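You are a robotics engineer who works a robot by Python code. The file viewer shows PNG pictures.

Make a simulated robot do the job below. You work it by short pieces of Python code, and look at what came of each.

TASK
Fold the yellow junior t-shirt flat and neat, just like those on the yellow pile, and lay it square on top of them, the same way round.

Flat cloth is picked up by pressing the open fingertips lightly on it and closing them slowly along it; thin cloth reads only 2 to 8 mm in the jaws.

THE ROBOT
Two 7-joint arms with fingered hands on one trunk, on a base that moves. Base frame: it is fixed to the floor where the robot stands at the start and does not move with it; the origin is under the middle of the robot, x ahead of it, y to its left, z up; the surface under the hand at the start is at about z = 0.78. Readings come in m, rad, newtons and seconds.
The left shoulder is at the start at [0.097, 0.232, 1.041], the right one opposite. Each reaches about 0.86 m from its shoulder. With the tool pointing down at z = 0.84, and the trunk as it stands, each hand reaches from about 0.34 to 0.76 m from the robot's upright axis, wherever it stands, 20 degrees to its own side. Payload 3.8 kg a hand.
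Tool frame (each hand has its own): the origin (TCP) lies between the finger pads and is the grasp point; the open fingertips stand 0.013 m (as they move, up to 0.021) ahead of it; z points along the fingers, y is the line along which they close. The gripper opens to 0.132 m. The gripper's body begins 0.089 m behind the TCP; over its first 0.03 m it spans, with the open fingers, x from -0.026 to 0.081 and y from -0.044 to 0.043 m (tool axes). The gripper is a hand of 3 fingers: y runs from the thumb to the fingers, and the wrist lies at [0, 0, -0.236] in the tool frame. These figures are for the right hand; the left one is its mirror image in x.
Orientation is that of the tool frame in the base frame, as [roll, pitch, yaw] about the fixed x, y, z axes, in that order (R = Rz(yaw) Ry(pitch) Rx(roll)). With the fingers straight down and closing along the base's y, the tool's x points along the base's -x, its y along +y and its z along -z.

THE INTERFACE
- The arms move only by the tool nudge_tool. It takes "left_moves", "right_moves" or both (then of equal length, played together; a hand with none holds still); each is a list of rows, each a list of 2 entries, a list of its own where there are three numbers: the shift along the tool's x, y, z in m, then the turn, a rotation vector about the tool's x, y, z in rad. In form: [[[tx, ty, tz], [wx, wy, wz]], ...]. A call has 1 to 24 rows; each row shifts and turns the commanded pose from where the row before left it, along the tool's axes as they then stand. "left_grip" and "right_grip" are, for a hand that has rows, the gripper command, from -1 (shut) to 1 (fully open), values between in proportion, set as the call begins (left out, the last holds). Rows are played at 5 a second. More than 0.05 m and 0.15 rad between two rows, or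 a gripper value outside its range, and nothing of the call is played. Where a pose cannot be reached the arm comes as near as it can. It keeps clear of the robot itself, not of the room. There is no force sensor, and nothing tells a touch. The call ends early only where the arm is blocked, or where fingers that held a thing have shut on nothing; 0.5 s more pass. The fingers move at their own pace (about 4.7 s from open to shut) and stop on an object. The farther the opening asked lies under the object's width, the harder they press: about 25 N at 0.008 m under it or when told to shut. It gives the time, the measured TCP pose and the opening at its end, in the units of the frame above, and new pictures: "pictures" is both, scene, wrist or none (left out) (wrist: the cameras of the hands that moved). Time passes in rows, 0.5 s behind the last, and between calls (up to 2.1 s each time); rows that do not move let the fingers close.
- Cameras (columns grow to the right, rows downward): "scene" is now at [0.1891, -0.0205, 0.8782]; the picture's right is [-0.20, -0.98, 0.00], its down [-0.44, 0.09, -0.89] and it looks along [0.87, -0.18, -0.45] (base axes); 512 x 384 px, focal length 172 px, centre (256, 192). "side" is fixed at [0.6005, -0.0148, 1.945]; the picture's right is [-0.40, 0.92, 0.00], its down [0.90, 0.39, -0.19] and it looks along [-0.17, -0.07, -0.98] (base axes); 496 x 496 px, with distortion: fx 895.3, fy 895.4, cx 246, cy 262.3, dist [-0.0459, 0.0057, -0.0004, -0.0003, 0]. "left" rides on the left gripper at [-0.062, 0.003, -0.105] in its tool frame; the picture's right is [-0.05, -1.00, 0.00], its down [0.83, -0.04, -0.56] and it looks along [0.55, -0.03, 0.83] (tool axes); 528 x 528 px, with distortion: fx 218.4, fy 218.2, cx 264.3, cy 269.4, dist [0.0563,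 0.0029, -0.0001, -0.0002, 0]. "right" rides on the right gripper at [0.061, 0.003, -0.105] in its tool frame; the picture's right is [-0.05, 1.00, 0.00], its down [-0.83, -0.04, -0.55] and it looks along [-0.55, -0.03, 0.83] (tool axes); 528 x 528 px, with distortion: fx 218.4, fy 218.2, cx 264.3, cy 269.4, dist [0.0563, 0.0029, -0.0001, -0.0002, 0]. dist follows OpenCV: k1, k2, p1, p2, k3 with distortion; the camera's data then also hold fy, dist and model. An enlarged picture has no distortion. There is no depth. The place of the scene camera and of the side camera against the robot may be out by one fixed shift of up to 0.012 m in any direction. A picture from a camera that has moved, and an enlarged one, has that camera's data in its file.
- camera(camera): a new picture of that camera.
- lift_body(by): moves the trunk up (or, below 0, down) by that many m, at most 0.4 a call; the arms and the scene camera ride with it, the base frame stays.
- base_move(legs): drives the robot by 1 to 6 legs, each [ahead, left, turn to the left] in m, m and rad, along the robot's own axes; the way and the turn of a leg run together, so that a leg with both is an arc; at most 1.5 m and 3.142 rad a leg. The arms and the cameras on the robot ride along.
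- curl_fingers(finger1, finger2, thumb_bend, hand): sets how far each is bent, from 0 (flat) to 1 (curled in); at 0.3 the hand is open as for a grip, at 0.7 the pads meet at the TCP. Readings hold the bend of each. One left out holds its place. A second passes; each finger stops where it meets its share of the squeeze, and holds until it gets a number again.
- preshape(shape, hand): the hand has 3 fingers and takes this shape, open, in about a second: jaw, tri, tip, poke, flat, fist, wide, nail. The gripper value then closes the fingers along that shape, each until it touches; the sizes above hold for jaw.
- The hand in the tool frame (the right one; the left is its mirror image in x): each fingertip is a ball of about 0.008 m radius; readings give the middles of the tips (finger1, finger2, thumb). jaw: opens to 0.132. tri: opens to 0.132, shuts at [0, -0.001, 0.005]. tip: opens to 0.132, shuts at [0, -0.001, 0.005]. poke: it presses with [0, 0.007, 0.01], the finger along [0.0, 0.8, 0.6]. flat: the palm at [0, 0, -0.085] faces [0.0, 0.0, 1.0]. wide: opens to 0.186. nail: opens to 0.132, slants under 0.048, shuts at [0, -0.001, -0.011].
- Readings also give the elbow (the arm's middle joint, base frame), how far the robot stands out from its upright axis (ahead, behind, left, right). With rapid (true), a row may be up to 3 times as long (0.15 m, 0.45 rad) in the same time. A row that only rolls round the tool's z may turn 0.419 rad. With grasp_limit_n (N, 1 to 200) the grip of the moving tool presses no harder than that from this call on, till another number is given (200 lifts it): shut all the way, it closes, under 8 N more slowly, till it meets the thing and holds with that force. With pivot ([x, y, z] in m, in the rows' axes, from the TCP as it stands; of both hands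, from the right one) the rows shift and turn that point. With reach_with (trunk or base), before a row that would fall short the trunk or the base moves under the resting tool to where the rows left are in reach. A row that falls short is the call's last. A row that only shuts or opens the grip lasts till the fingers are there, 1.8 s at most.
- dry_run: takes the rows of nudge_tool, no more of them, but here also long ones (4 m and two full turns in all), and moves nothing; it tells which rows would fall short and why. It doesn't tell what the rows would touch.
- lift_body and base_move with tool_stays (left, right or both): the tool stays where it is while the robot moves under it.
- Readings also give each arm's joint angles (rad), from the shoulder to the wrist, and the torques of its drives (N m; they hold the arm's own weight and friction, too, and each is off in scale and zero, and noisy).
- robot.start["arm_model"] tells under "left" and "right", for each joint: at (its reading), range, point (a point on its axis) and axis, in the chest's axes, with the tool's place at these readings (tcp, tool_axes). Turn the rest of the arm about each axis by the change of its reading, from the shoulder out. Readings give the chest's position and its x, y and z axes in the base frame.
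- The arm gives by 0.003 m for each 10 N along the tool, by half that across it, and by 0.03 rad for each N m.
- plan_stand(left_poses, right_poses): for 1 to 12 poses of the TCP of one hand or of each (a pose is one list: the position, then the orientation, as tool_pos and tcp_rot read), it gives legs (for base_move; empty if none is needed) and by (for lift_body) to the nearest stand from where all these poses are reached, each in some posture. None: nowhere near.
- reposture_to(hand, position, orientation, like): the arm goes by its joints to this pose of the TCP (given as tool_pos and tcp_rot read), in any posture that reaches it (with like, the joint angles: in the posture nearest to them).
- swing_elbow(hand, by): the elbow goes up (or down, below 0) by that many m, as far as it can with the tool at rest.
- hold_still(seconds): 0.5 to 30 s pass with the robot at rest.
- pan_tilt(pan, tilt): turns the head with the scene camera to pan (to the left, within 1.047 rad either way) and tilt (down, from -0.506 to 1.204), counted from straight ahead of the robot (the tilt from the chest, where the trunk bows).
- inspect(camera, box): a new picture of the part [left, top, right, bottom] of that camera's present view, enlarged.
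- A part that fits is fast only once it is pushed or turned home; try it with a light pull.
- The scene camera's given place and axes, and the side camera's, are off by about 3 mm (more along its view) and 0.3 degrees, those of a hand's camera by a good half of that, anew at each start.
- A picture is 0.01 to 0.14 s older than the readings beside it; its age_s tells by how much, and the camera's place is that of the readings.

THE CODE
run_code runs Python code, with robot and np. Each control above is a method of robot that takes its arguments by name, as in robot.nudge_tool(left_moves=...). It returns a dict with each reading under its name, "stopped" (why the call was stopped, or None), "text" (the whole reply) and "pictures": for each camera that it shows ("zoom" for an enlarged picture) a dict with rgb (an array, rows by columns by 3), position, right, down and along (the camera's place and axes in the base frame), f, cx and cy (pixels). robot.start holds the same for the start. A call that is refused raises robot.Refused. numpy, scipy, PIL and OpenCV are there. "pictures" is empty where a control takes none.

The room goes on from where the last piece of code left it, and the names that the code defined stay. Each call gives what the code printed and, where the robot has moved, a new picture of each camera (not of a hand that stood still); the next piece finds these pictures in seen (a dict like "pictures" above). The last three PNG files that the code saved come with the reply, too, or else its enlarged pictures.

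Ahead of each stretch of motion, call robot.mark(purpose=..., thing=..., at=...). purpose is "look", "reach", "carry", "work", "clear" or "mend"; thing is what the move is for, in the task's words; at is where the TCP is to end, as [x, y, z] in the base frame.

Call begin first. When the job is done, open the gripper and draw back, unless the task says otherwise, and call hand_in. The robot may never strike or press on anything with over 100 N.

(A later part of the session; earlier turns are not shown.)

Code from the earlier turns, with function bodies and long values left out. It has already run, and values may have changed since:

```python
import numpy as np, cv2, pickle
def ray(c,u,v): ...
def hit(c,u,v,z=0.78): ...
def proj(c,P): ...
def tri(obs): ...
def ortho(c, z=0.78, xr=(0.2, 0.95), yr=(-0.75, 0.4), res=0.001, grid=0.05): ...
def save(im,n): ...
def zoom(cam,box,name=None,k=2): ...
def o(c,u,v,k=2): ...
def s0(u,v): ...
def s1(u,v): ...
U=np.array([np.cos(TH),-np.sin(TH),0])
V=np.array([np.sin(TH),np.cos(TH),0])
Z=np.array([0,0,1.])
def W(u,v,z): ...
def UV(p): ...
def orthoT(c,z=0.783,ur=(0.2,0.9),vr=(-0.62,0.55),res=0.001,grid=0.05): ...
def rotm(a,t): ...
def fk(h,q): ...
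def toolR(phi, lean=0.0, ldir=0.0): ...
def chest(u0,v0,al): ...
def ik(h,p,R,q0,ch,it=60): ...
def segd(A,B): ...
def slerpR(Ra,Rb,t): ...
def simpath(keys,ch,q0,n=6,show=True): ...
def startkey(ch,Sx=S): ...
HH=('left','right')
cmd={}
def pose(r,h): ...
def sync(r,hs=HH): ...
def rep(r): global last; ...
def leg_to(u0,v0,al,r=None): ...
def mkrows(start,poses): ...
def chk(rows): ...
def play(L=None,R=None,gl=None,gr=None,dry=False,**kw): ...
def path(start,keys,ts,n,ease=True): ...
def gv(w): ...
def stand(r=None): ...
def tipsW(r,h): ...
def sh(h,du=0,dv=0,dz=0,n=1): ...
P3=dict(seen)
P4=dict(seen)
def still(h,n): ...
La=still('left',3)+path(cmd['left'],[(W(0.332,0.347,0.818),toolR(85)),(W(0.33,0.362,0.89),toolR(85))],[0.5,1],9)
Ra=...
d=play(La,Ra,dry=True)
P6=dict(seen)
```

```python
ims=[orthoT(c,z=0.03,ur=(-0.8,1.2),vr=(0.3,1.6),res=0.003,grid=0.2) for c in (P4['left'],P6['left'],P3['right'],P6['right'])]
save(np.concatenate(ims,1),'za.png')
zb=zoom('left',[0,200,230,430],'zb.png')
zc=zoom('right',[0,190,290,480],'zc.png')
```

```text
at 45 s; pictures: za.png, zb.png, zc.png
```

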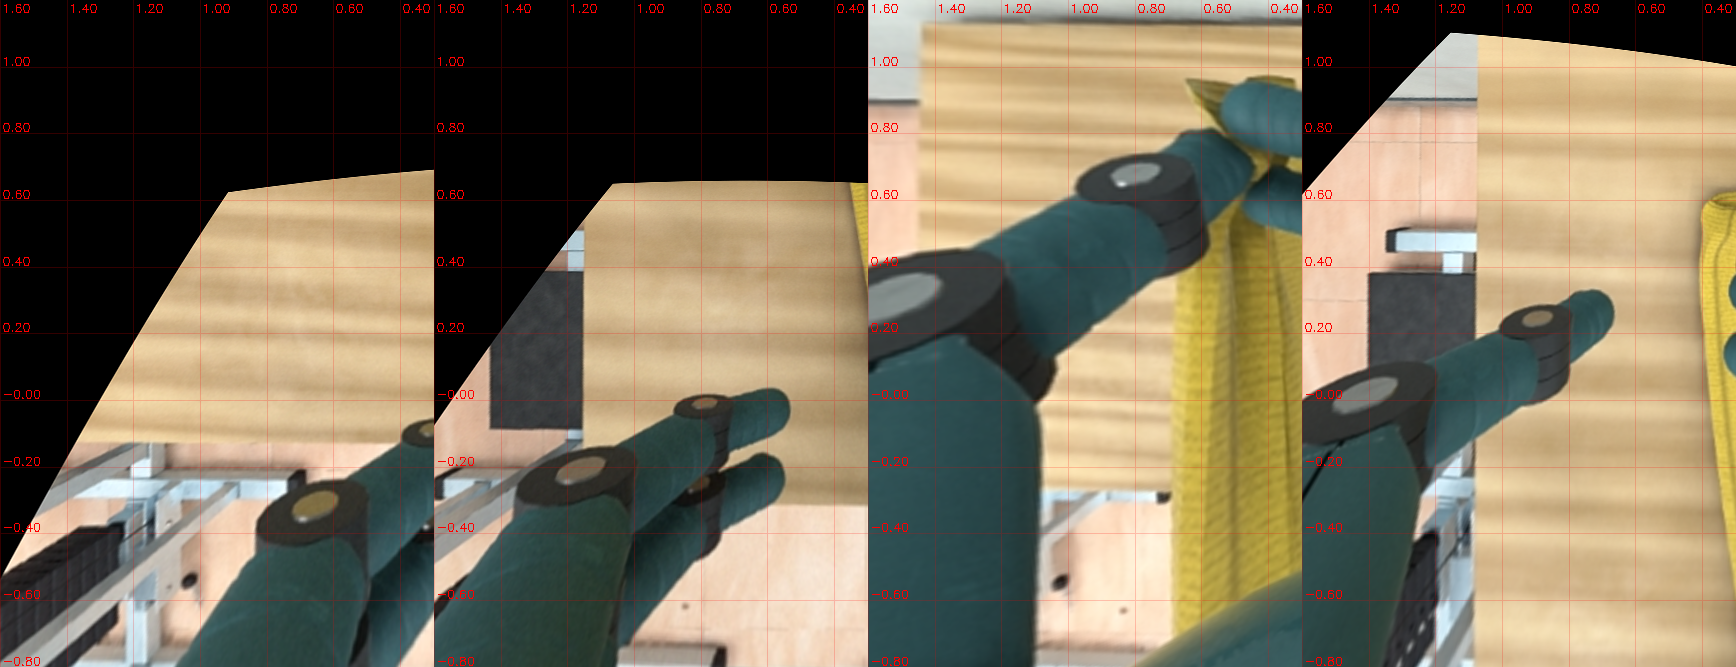

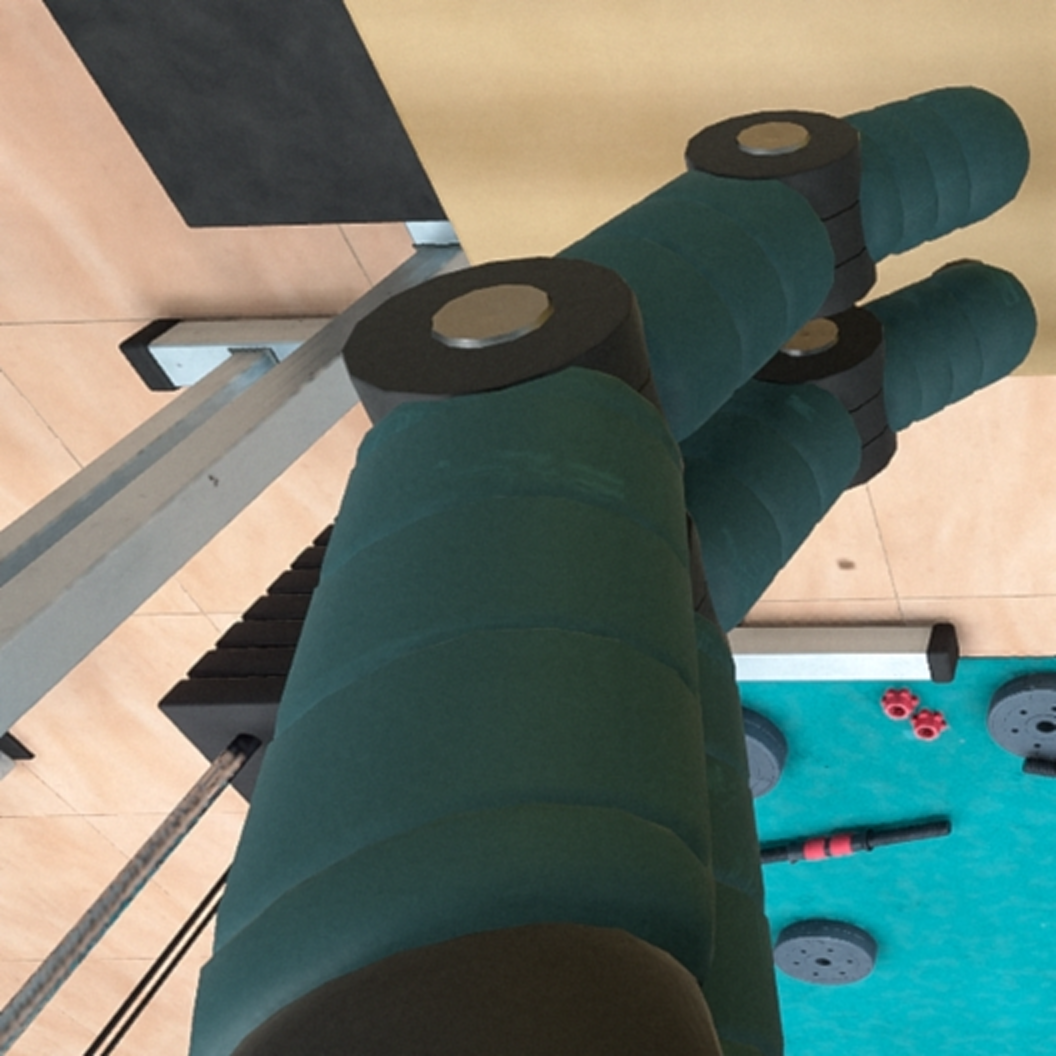

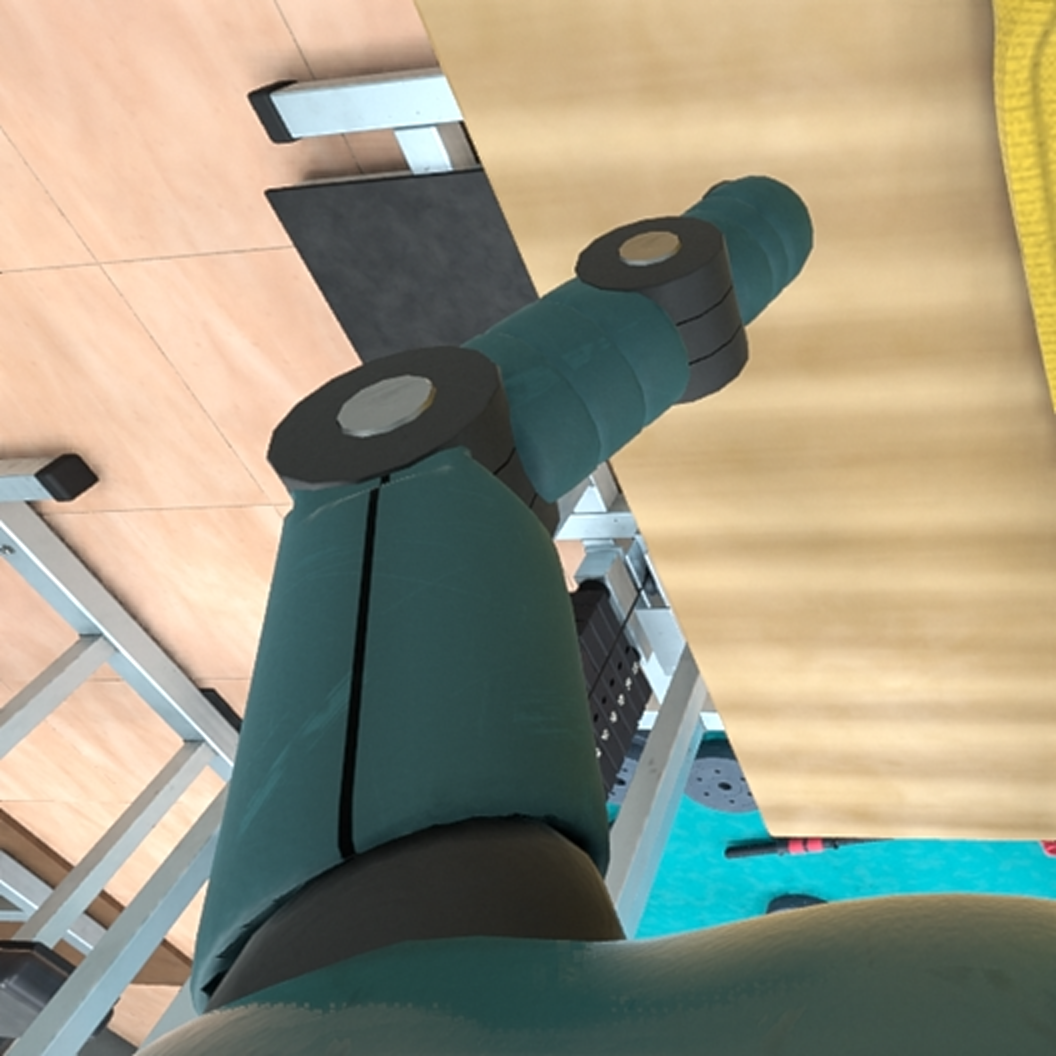

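```python
def tcp_for(tipW,R,tipT): return tipW-R@np.array(tipT)
wS=0.046
RL=toolR(97.5); RR=toolR(275,11,70)
tL=[0,-(wS/2+0.009),0.0044]; tR=[0,wS/2+0.0075,0.005]
aL=W(0.388,0.302,0);aR=W(0.607,0.328,0); ds=W(-0.13,0.99,0)
def pl(s,z): return (tcp_for(aL+ds*s+Z*z,RL,tL),RL)
def pr(s,z): return (tcp_for(aR+ds*s+Z*z,RR,tR),RR)
La=path(cmd['left'],[pl(0,0.835),pl(0,0.7915)],[0.55,1],12)
Ra=path(cmd['right'],[pr(0,0.835),pr(0,0.790)],[0.55,1],12)
d=play(La+[pl(0.05,0.794),pl(0.097,0.794)],Ra+[pr(0.05,0.793),pr(0.097,0.793)],dry=True)
if 'every row' in d['text']:
    robot.mark(purpose='mend',thing='turned-up hem of the yellow t-shirt',at=[float(x) for x in pl(0.097,0.794)[0]])
    r=play(La,Ra,gl=gv(wS),gr=gv(wS))
    for h in HH: print(np.array(r[h+'_joint torques']),[UV(t) for t in tipsW(r,h)])
    za=zoom('scene',[0,170,240,330],'za.png')
```

```text
[(np.float64(0.04998749843710925), np.float64(0.042193901082749515)), (np.float64(0.05001499775067473), np.float64(0.04075788865108731))]
every row is in reach
left fingertips at the last pose, as now bent (base frame): [[0.504, 0.317, 0.793], [0.48, 0.32, 0.794], [0.482, 0.264, 0.795]]
right fingertips at the last pose, as now bent (base frame): [[0.709, 0.216, 0.795], [0.686, 0.222, 0.793], [0.71, 0.272, 0.804]]
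t 47.4 stopped None base [-0.0018  0.0687] al 34.9 chest z 1.0259
  left uvz [0.3835 0.3335 0.797 ] off [-0.0003 -0.0002  0.0011] 0.4deg w 0.0462 tips [-0.0121  0.0311  0.0052  0.0127  0.0309  0.005  -0.0001 -0.0325  0.0037] q [ 2.22  0.76 -1.55  1.79 -1.42  1.36 -0.56]
  right uvz [0.6033 0.3564 0.8001] off [-0.0005 -0.0007 -0.0001] 0.2deg w 0.0459 tips [ 0.0122  0.031   0.0055 -0.0125  0.0304  0.0047  0.0005 -0.0314  0.0029] q [ 2.05  0.87 -1.42  1.27 -1.51  1.31 -0.19]
[18.16  5.95  6.04 -0.33  0.25 -0.07  0.06] [array([0.3915, 0.3658, 0.7917]), array([0.367 , 0.3625, 0.7918]), array([0.3877, 0.3012, 0.7934])]
[17.68  5.81  5.87 -0.69 -0.14 -0.23  0.01] [array([0.6186, 0.3279, 0.7902]), array([0.594 , 0.3264, 0.7892]), array([0.6011, 0.3877, 0.8028])]
at 47 s; pictures: scene, right, left, side, za.png
```

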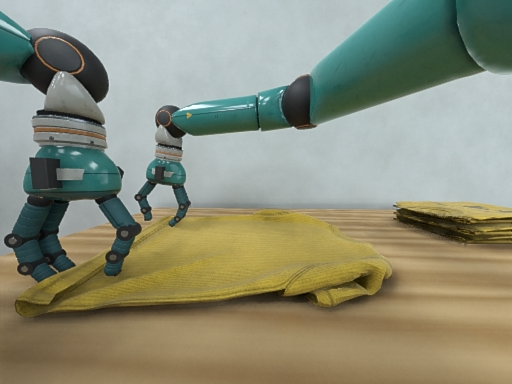

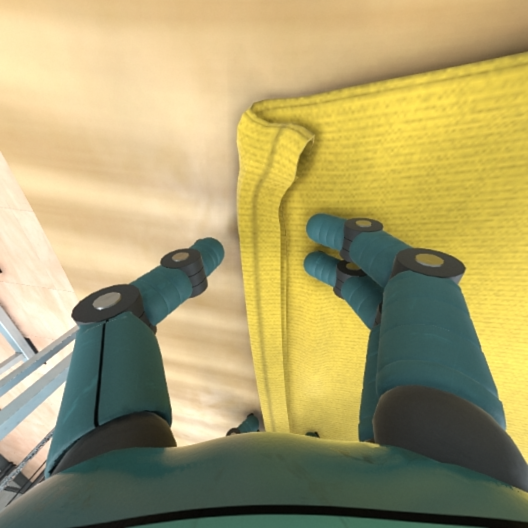

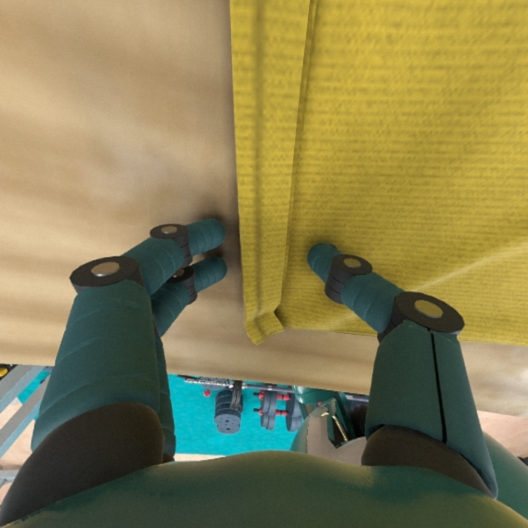

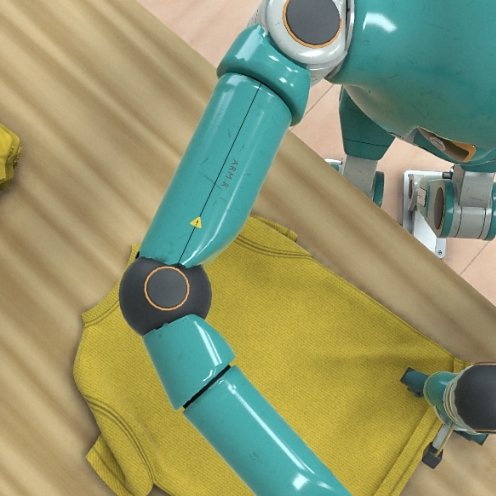

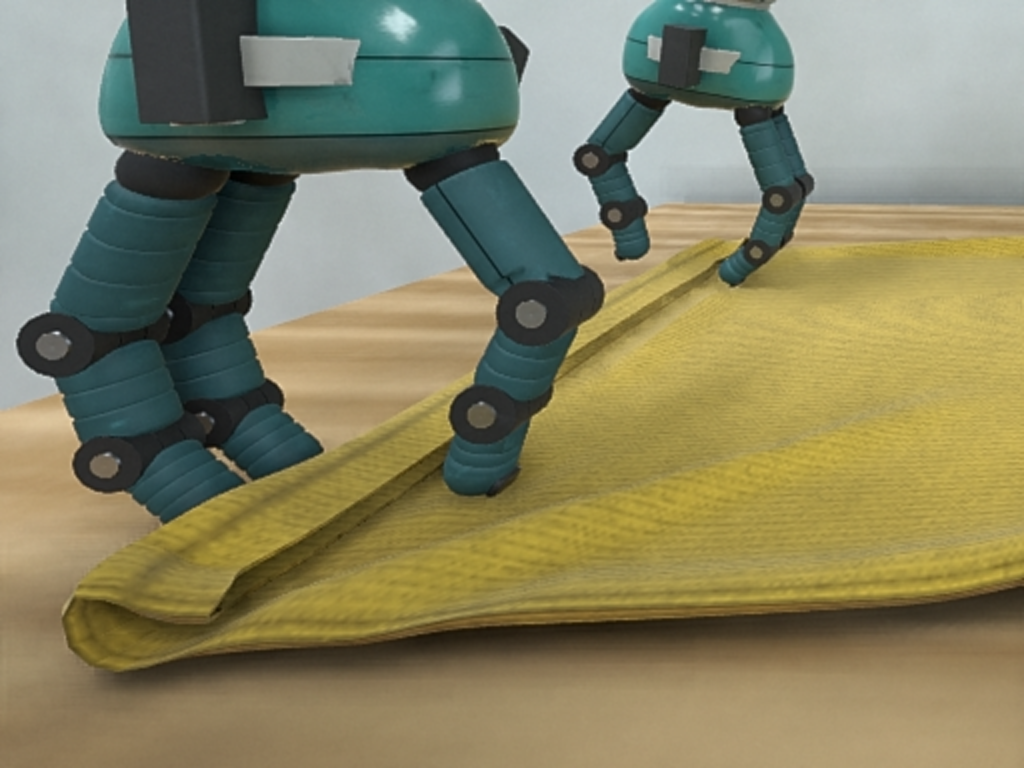

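```python
La=[pl(0.002,0.794)]+[pl(s,0.794) for s in np.linspace(0.008,0.045,6)]
Ra=[pr(0.002,0.7915)]+[pr(s,0.7915) for s in np.linspace(0.008,0.045,6)]
r=play(La,Ra)
za=zoom('scene',[0,170,240,330],'za.png')
```

```text
t 49.3 stopped None base [-0.0018  0.0687] al 34.9 chest z 1.028
  left uvz [0.3778 0.3783 0.7987] off [-0.0001 -0.      0.0003] 0.4deg w 0.0465 tips [-0.0121  0.0311  0.0052  0.0127  0.0309  0.005  -0.0001 -0.0325  0.0037] q [ 2.19  0.86 -1.55  1.79 -1.42  1.36 -0.67]
  right uvz [0.5974 0.4019 0.8016] off [-0.0006  0.0004 -0.0001] 0.2deg w 0.0462 tips [ 0.0122  0.031   0.0055 -0.0125  0.0304  0.0047  0.0005 -0.0314  0.0029] q [ 2.09  0.71 -1.44  1.07 -1.49  1.31 -0.24]
at 49 s; pictures: scene, right, left, side, za.png
```

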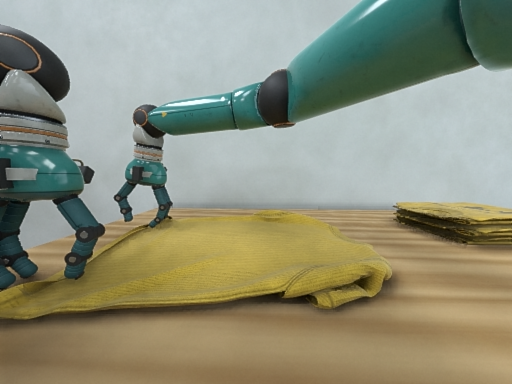

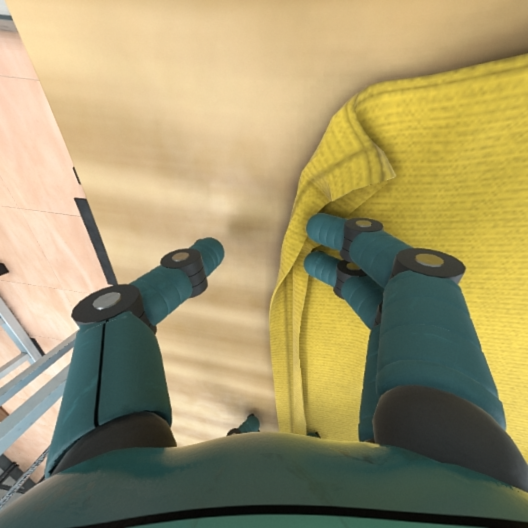

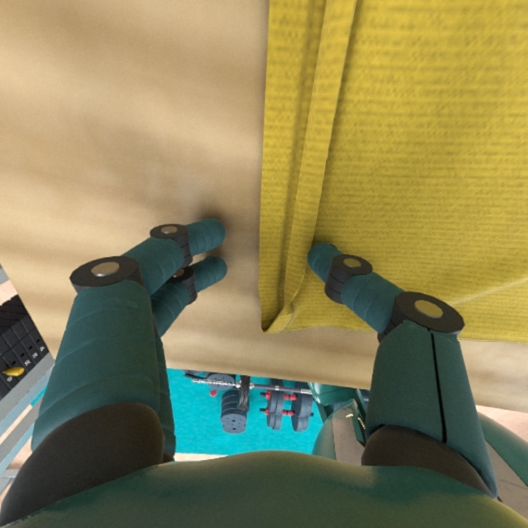

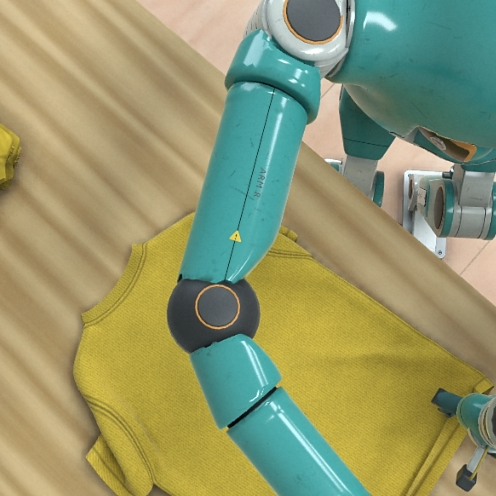

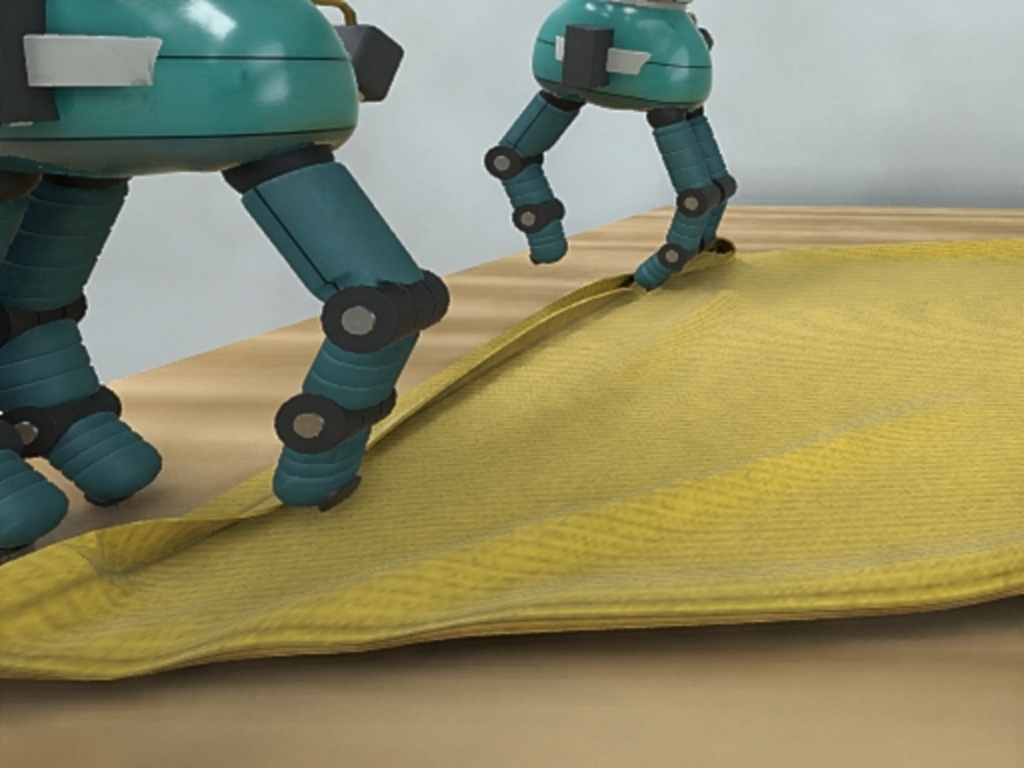

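```python
def off(k,du=0,dv=0,dz=0): return (k[0]+W(du,dv,dz),k[1])
RR2=toolR(275,16,65)
La=[pl(s,0.794) for s in np.linspace(0.052,0.10,8)]
Ra=[(tcp_for(aR+ds*s+U*du+Z*0.7917,slerpR(RR,RR2,t),tR),slerpR(RR,RR2,t)) for s,du,t in zip(np.linspace(0.052,0.10,8),[0.005,0.011,0.017,0.022,0.026,0.029,0.031,0.032],np.linspace(0.12,1,8))]
d=play(La,Ra,dry=True)
if 'every row' in d['text']:
    r=play(La,Ra)
    za=zoom('scene',[0,170,240,330],'za.png')
```

```text
[(np.float64(0.006989492113165322), np.float64(0.0)), (np.float64(0.0083867961566047), np.float64(0.011259427740588641))]
every row is in reach
left fingertips at the last pose, as now bent (base frame): [[0.505, 0.322, 0.794], [0.482, 0.327, 0.794], [0.482, 0.263, 0.795]]
right fingertips at the last pose, as now bent (base frame): [[0.739, 0.206, 0.793], [0.716, 0.211, 0.79], [0.741, 0.268, 0.807]]
t 51.8 stopped None base [-0.0018  0.0688] al 34.9 chest z 1.028
  left uvz [0.3707 0.4326 0.7993] off [-0.0001 -0.0001  0.0009] 0.3deg w 0.0465 tips [-0.0121  0.0311  0.0052  0.0127  0.0309  0.005  -0.0001 -0.0325  0.0037] q [ 2.16  0.97 -1.55  1.78 -1.42  1.37 -0.8 ]
  right uvz [0.6218 0.455  0.804 ] off [-0.0006 -0.0002  0.0002] 0.1deg w 0.0462 tips [ 0.0122  0.031   0.0055 -0.0125  0.0304  0.0047  0.0005 -0.0314  0.0029] q [ 2.1   0.53 -1.42  0.74 -1.51  1.24 -0.39]
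at 52 s; pictures: scene, right, left, side, za.png
```

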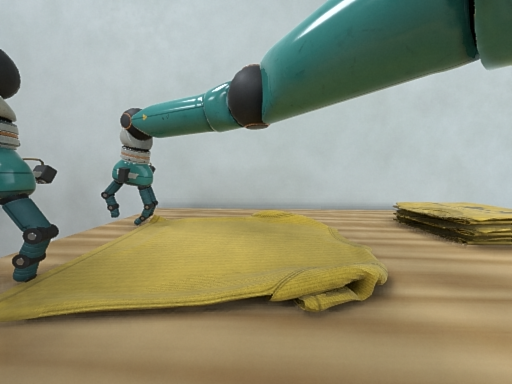

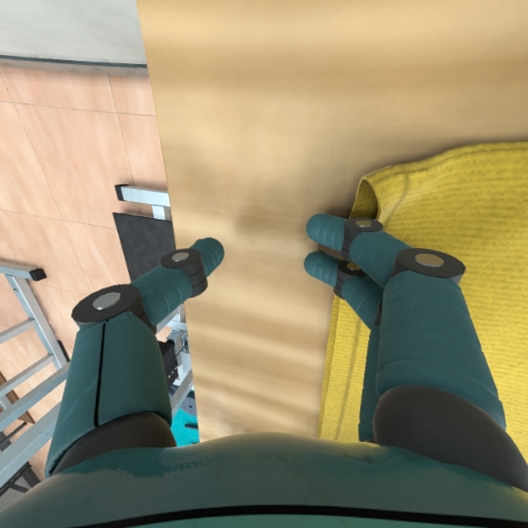

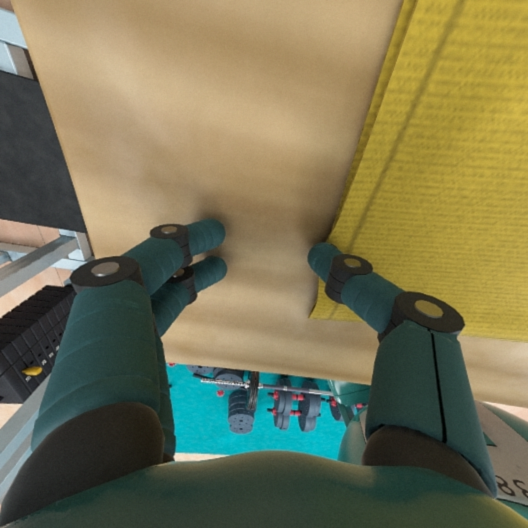

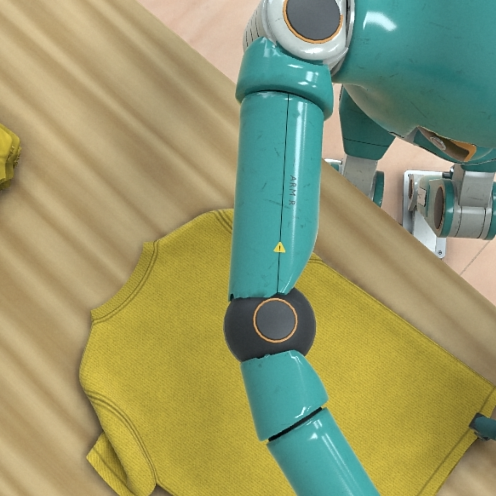

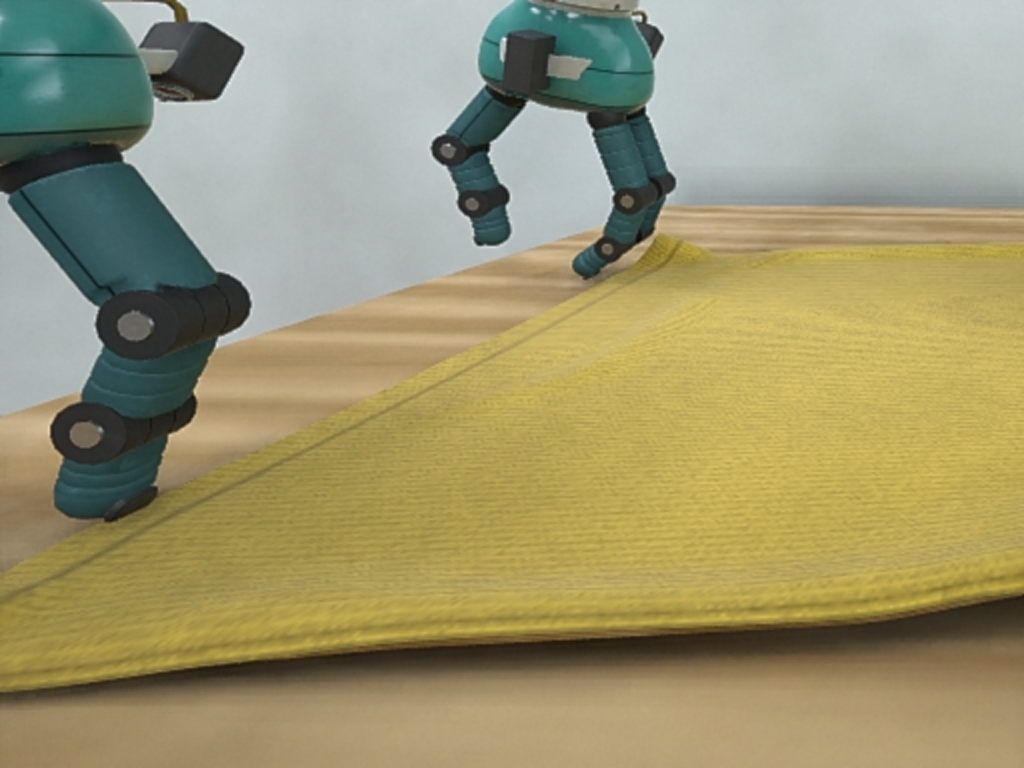

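```python
P7=dict(seen)
za=zoom('side',[65,390,171,496],'za.png')
save(orthoT(za,z=0.787,ur=(0.62,0.8),vr=(-0.08,0.17),res=0.00025,grid=0.02),'zb.png')
zc=zoom('scene',[260,240,400,325],'zc.png')
```

```text
at 52 s; pictures: za.png, zb.png, zc.png
```

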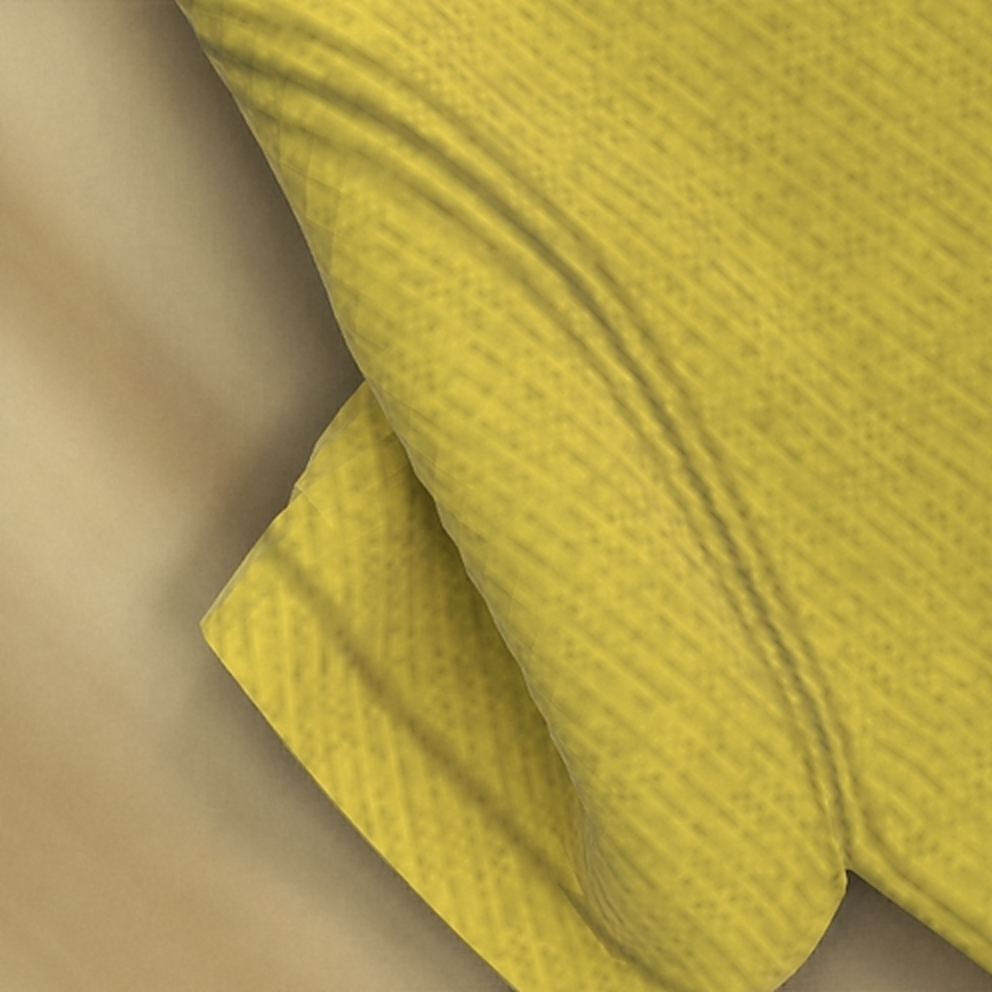

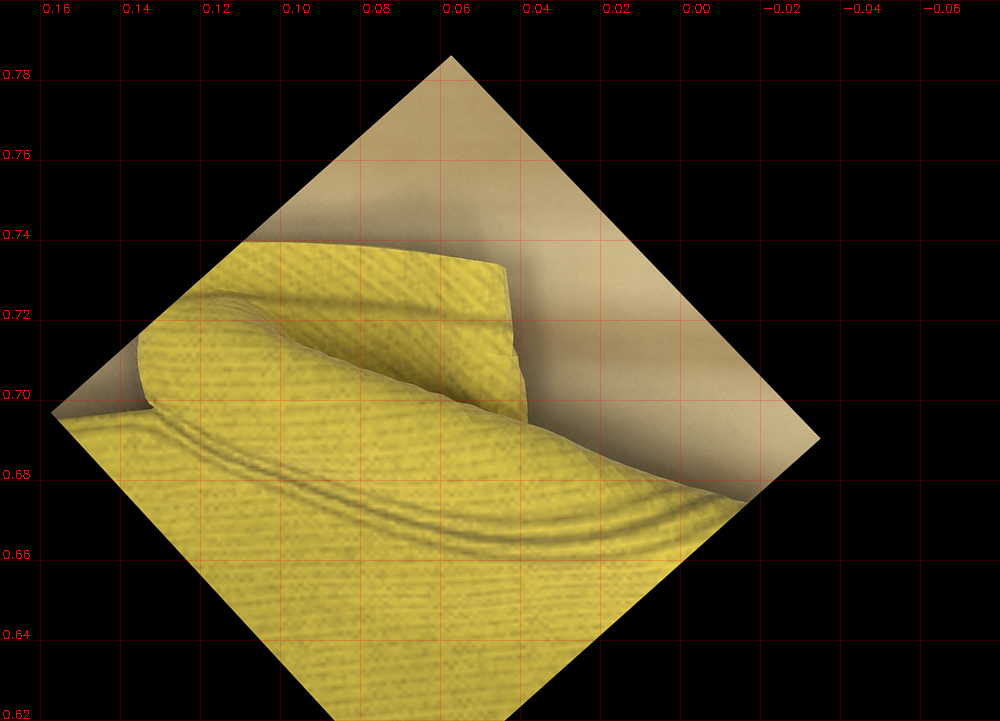

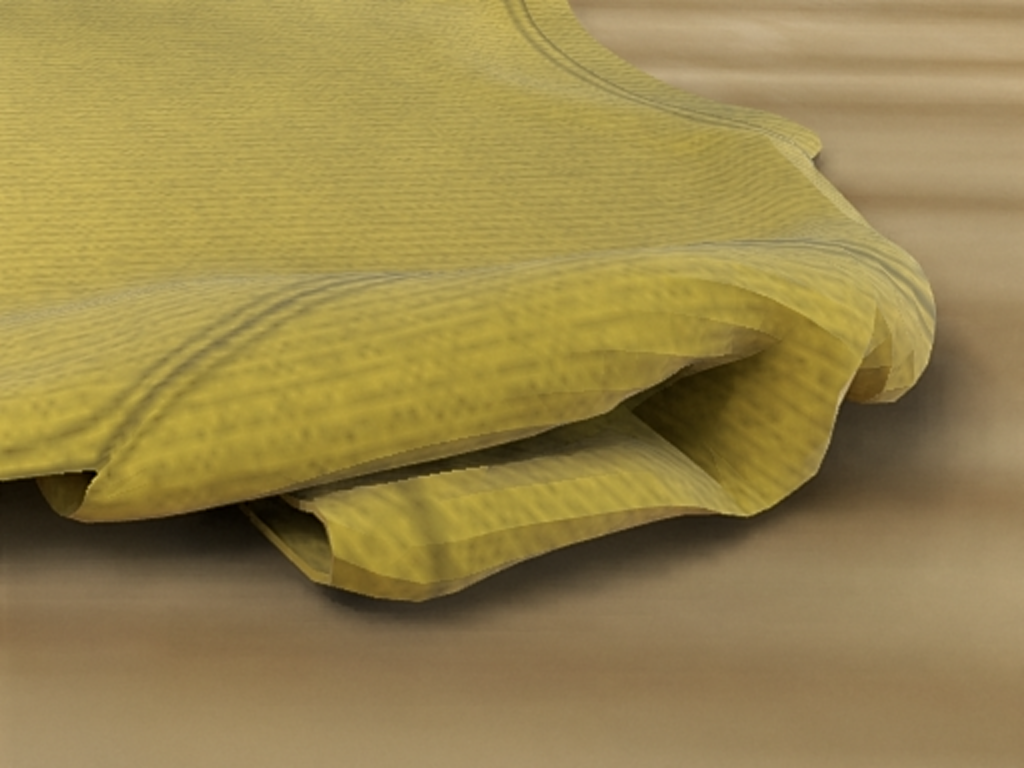

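```python
robot.mark(purpose='reach',thing='far side of the yellow t-shirt',at=[float(x) for x in W(0.72,0.06,0.80)])
La=path(cmd['left'],[(W(0.372,0.44,0.83),toolR(92)),(W(0.41,0.455,0.90),toolR(65))],[0.35,1],8)
Ra=path(cmd['right'],[(W(0.622,0.462,0.83),toolR(278,16,65)),(W(0.645,0.38,0.91),toolR(310,6,65))],[0.35,1],8)
d=play(La,Ra,dry=True)
if 'every row' in d['text']:
    r=play(La,Ra,gl=gv(0.034),gr=gv(0.03))
    lg=leg_to(-0.003,0.22,9); print(lg)
    r=robot.base_move(legs=[lg]); sync(r); rep(r)
```

```text
[(np.float64(0.018831587806975705), np.float64(0.11467117056727735)), (np.float64(0.02921423214767071), np.float64(0.1422223941102478))]
every row is in reach
left fingertips at the last pose, as now bent (base frame): [[0.562, 0.317, 0.896], [0.544, 0.334, 0.896], [0.51, 0.28, 0.897]]
right fingertips at the last pose, as now bent (base frame): [[0.754, 0.134, 0.905], [0.732, 0.126, 0.902], [0.72, 0.188, 0.907]]
t 54.1 stopped None base [-0.0018  0.0688] al 34.9 chest z 1.0272
  left uvz [0.4095 0.4544 0.9011] off [-0.0005 -0.0006  0.0011] 0.1deg w 0.033 tips [-0.0111  0.0239  0.0053  0.012   0.0256  0.0044 -0.0004 -0.0267  0.004 ] q [ 2.28  0.92 -1.44  1.51 -1.3   1.59 -1.53]
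  right uvz [0.6438 0.3794 0.9102] off [-0.0012 -0.0006  0.0002] 0.2deg w 0.03 tips [ 0.0125  0.0226  0.0051 -0.012   0.0229  0.0054  0.0003 -0.0242  0.0039] q [ 2.26  0.62 -1.39  0.64 -1.43  1.61 -1.14]
[0.05581951531575279, 0.1418954732736159, -0.45131562043547263]
t 56.1 stopped None base [0.0001 0.2193] al 9.0 chest z 1.0272
  left uvz [0.5346 0.3916 0.9014] off [0. 0. 0.] 0.0deg w 0.033 tips [-0.0111  0.0239  0.0053  0.012   0.0256  0.0044 -0.0004 -0.0267  0.004 ] q [ 2.28  0.92 -1.44  1.51 -1.3   1.59 -1.53]
  right uvz [0.7138 0.2222 0.91  ] off [0. 0. 0.] 0.0deg w 0.03 tips [ 0.0125  0.0226  0.0051 -0.012   0.0229  0.0054  0.0003 -0.0242  0.0039] q [ 2.26  0.62 -1.39  0.64 -1.43  1.61 -1.14]
at 56 s; pictures: scene, right, left, side
```

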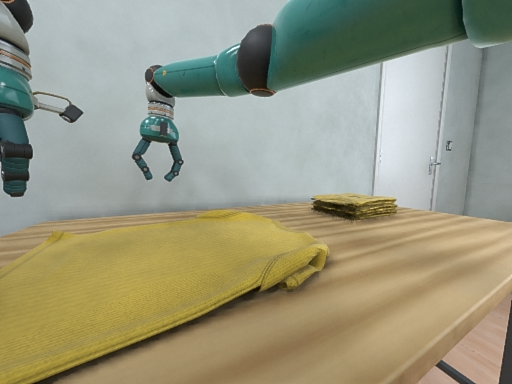

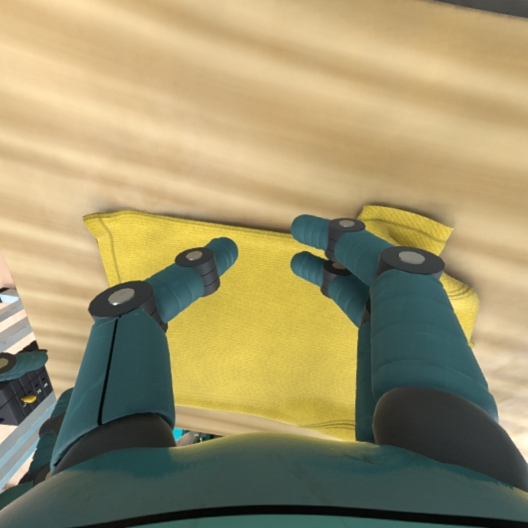

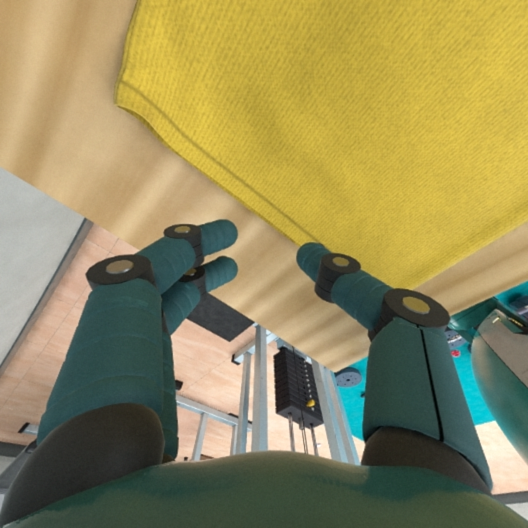

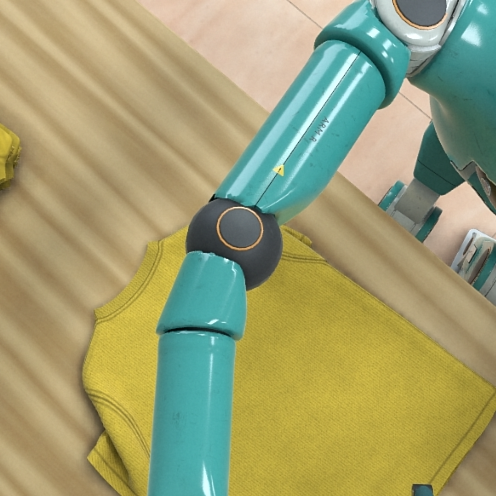

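```python
P8=dict(seen)
save(np.concatenate([orthoT(P8[k],z=0.784,vr=(-0.15,0.47),ur=(0.25,0.8),res=0.0011) for k in ('side','right','left')],1),'za.png')
zb=zoom('scene',[30,215,100,265],'zb.png')
zc=zoom('left',[90,50,190,150],'zc.png')
print(UV(tri([(P8['left'],118,104),(P8['right'],83,216),(P8['scene'],54,232)])[0]))
```

```text
[0.6611 0.4134 0.7981]
at 56 s; pictures: za.png, zb.png, zc.png
```

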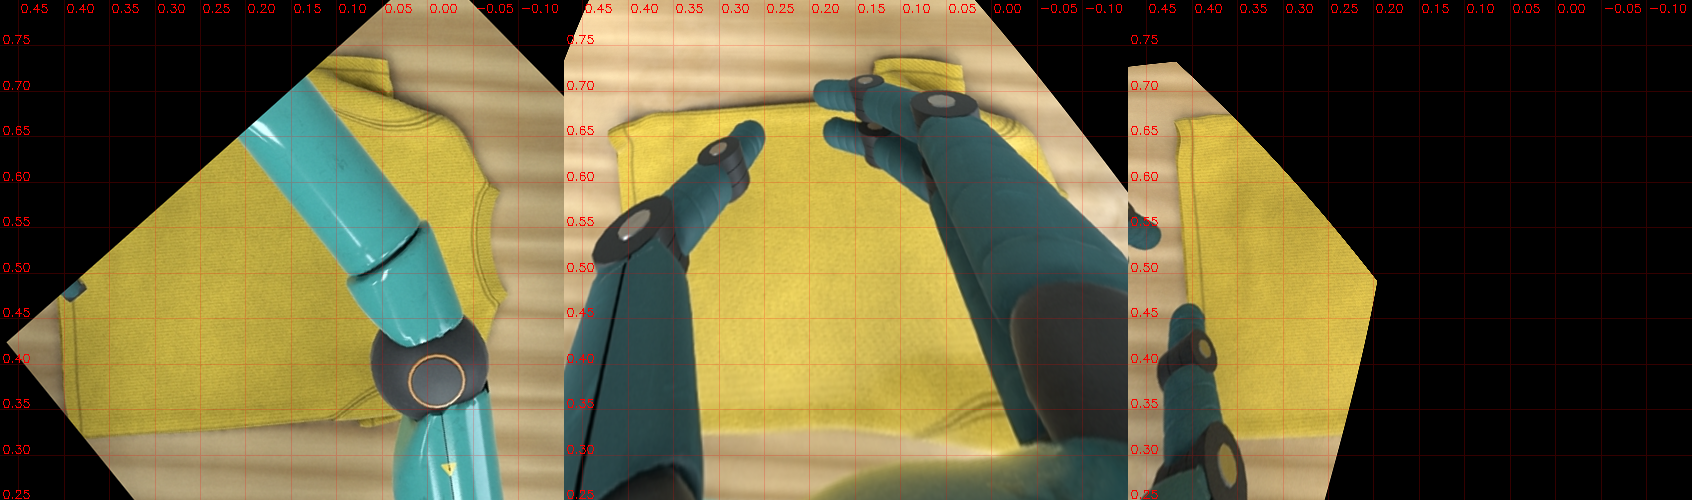

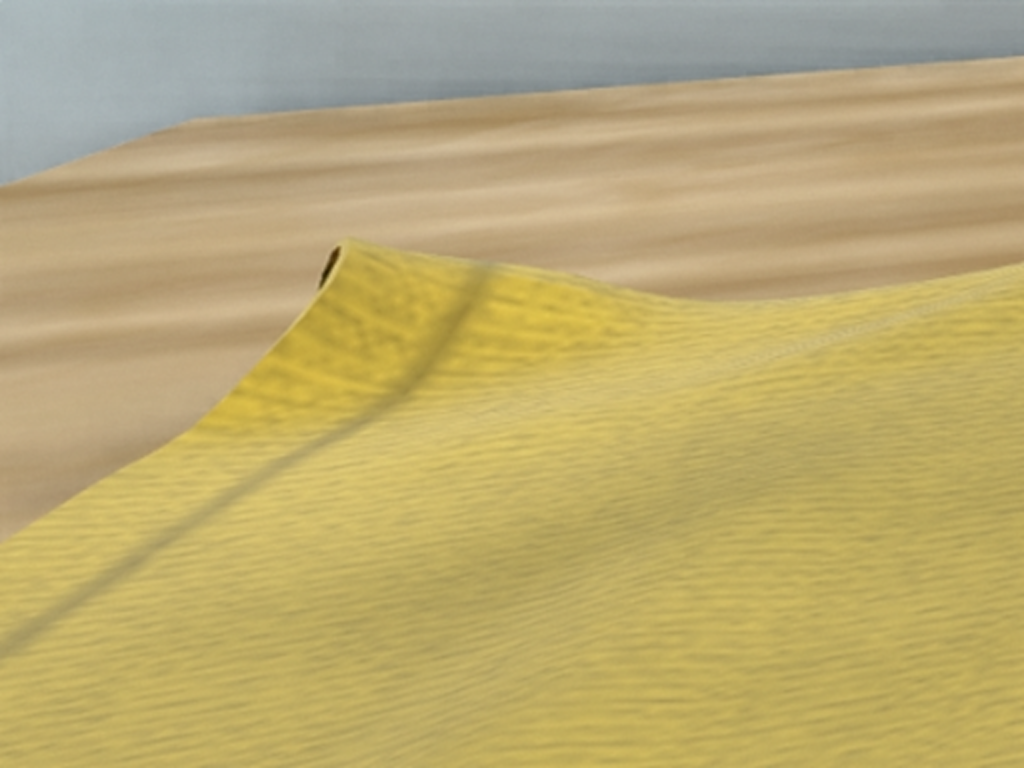

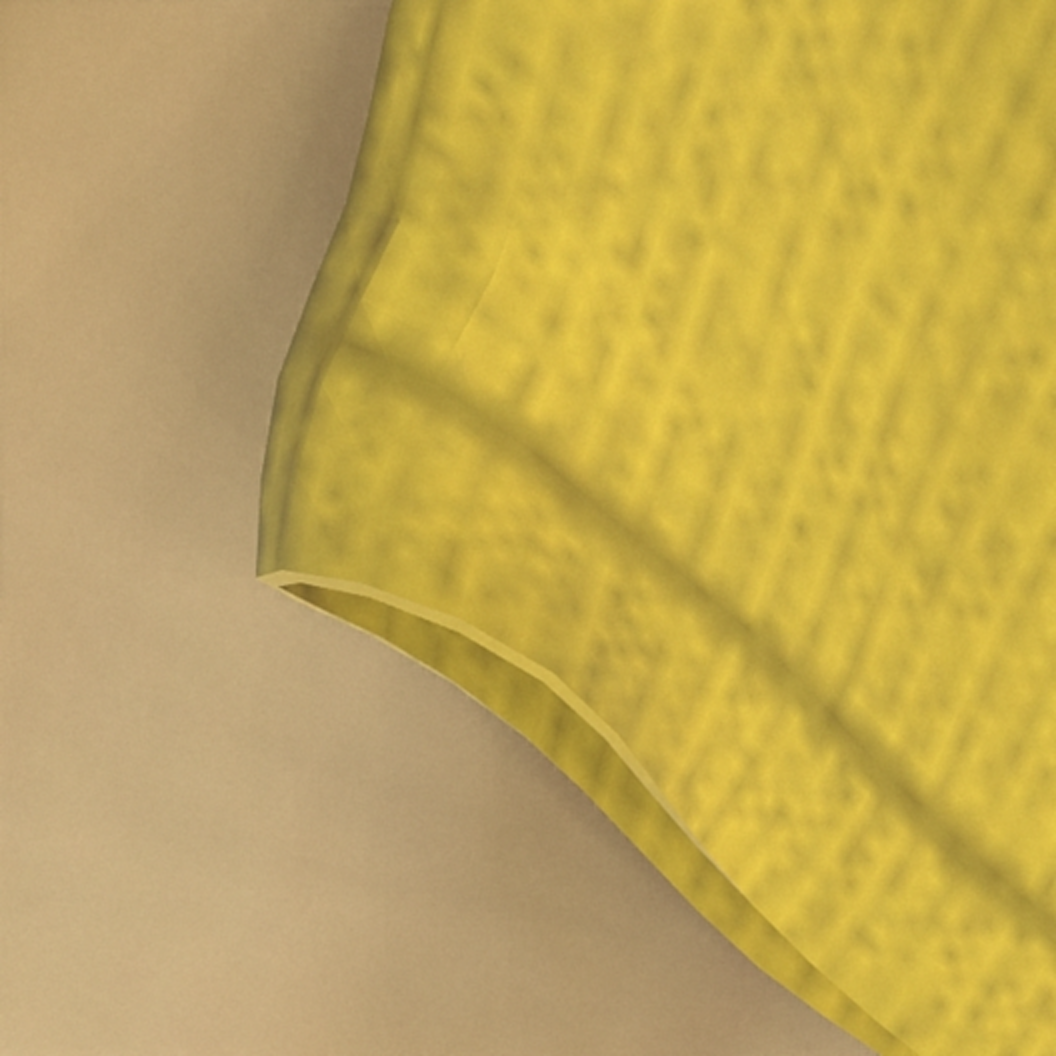

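```python
def phi_of(R): y=R[:,1]; return np.degrees(np.arctan2(y@V,y@U))
print(phi_of(cmd['left'][1]),phi_of(cmd['right'][1]))
La=path(cmd['left'],[(W(0.60,0.403,0.885),toolR(135.5)),(W(0.658,0.409,0.835),toolR(232))],[0.5,1],24,ease=False)
Ra=path(cmd['right'],[(W(0.722,0.12,0.885),toolR(322)),(W(0.73,0.054,0.838),toolR(358))],[0.5,1],24)
d=play(La,Ra,dry=True)
if 'every row' in d['text']:
    robot.mark(purpose='reach',thing='far sleeve and far hem corner of the yellow t-shirt',at=[float(x) for x in W(0.73,0.054,0.795)])
    r=play(La,Ra)
```

```text
39.39646979743495 -75.63805792490486
[(np.float64(0.00714885350627919), np.float64(0.14035356068121102)), (np.float64(0.010221641200004003), np.float64(0.0713638896173848))]
every row is in reach
left fingertips at the last pose, as now bent (base frame): [[0.727, 0.179, 0.829], [0.739, 0.158, 0.829], [0.775, 0.196, 0.83]]
right fingertips at the last pose, as now bent (base frame): [[0.736, -0.174, 0.833], [0.727, -0.197, 0.833], [0.687, -0.169, 0.834]]
t 61.3 stopped None base [0.0001 0.2197] al 9.0 chest z 1.0269
  left uvz [0.6576 0.4094 0.8338] off [-0.0004  0.0004 -0.0012] 0.2deg w 0.033 tips [-0.0111  0.0239  0.0053  0.012   0.0256  0.0044 -0.0004 -0.0267  0.004 ] q [ 2.26  0.55 -1.73  0.69 -1.16  1.49  1.33]
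  right uvz [0.73   0.0539 0.8382] off [-0.     -0.0001  0.0002] 0.2deg w 0.03 tips [ 0.0125  0.0226  0.0051 -0.012   0.0229  0.0054  0.0003 -0.0242  0.0039] q [ 2.07  0.88 -1.38  0.71 -1.47  1.61 -2.66]
at 61 s; pictures: scene, right, left, side
```

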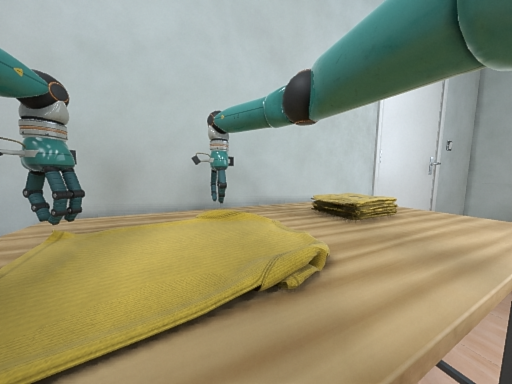

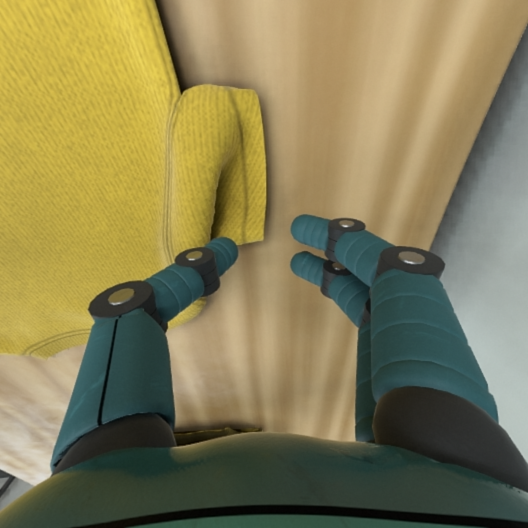

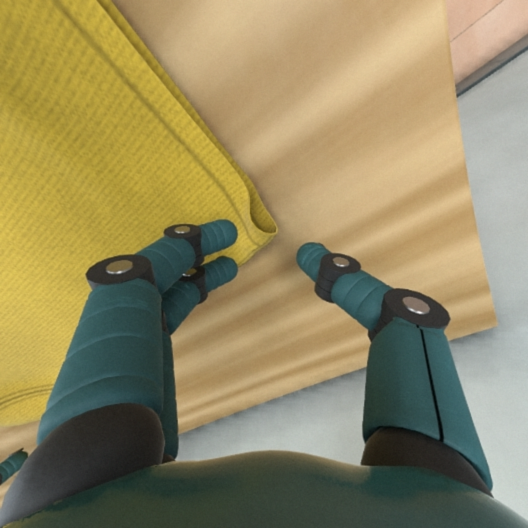

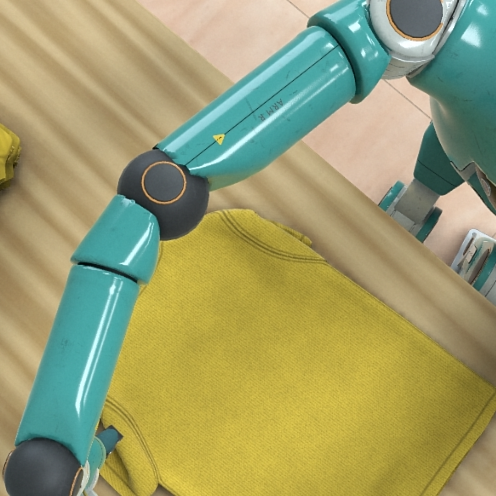

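```python
P9=dict(seen)
P,e=tri([(P9['left'],278,233),(P8['left'],118,104)]);print('corner',UV(P),e)
P,e=tri([(P9['right'],263,240),(P8['right'],453,229)]);print('cuff top',UV(P),e)
P,e=tri([(P9['right'],255,90),(P8['right'],367,205)]);print('cuff low',UV(P),e)
za=zoom('right',[140,70,330,300],'za.png')
save(np.concatenate([orthoT(za,z=0.786,ur=(0.64,0.8),vr=(0.0,0.17),res=0.0003,grid=0.02),orthoT(zoom('left',[160,120,340,300]),z=0.79,ur=(0.56,0.72),vr=(0.3,0.47),res=0.0003,grid=0.02)],1),'zb.png')
```

```text
corner [0.6641 0.4155 0.7921] [array([-1.4, -2.2]), array([-3. , -2.2])]
cuff top [0.7287 0.0453 0.7992] [array([1.7, 0.4]), array([-1.3,  1.1])]
cuff low [0.7327 0.1288 0.7898] [array([4.1, 0.6]), array([-1.3,  2.1])]
at 61 s; pictures: za.png, zb.png
```

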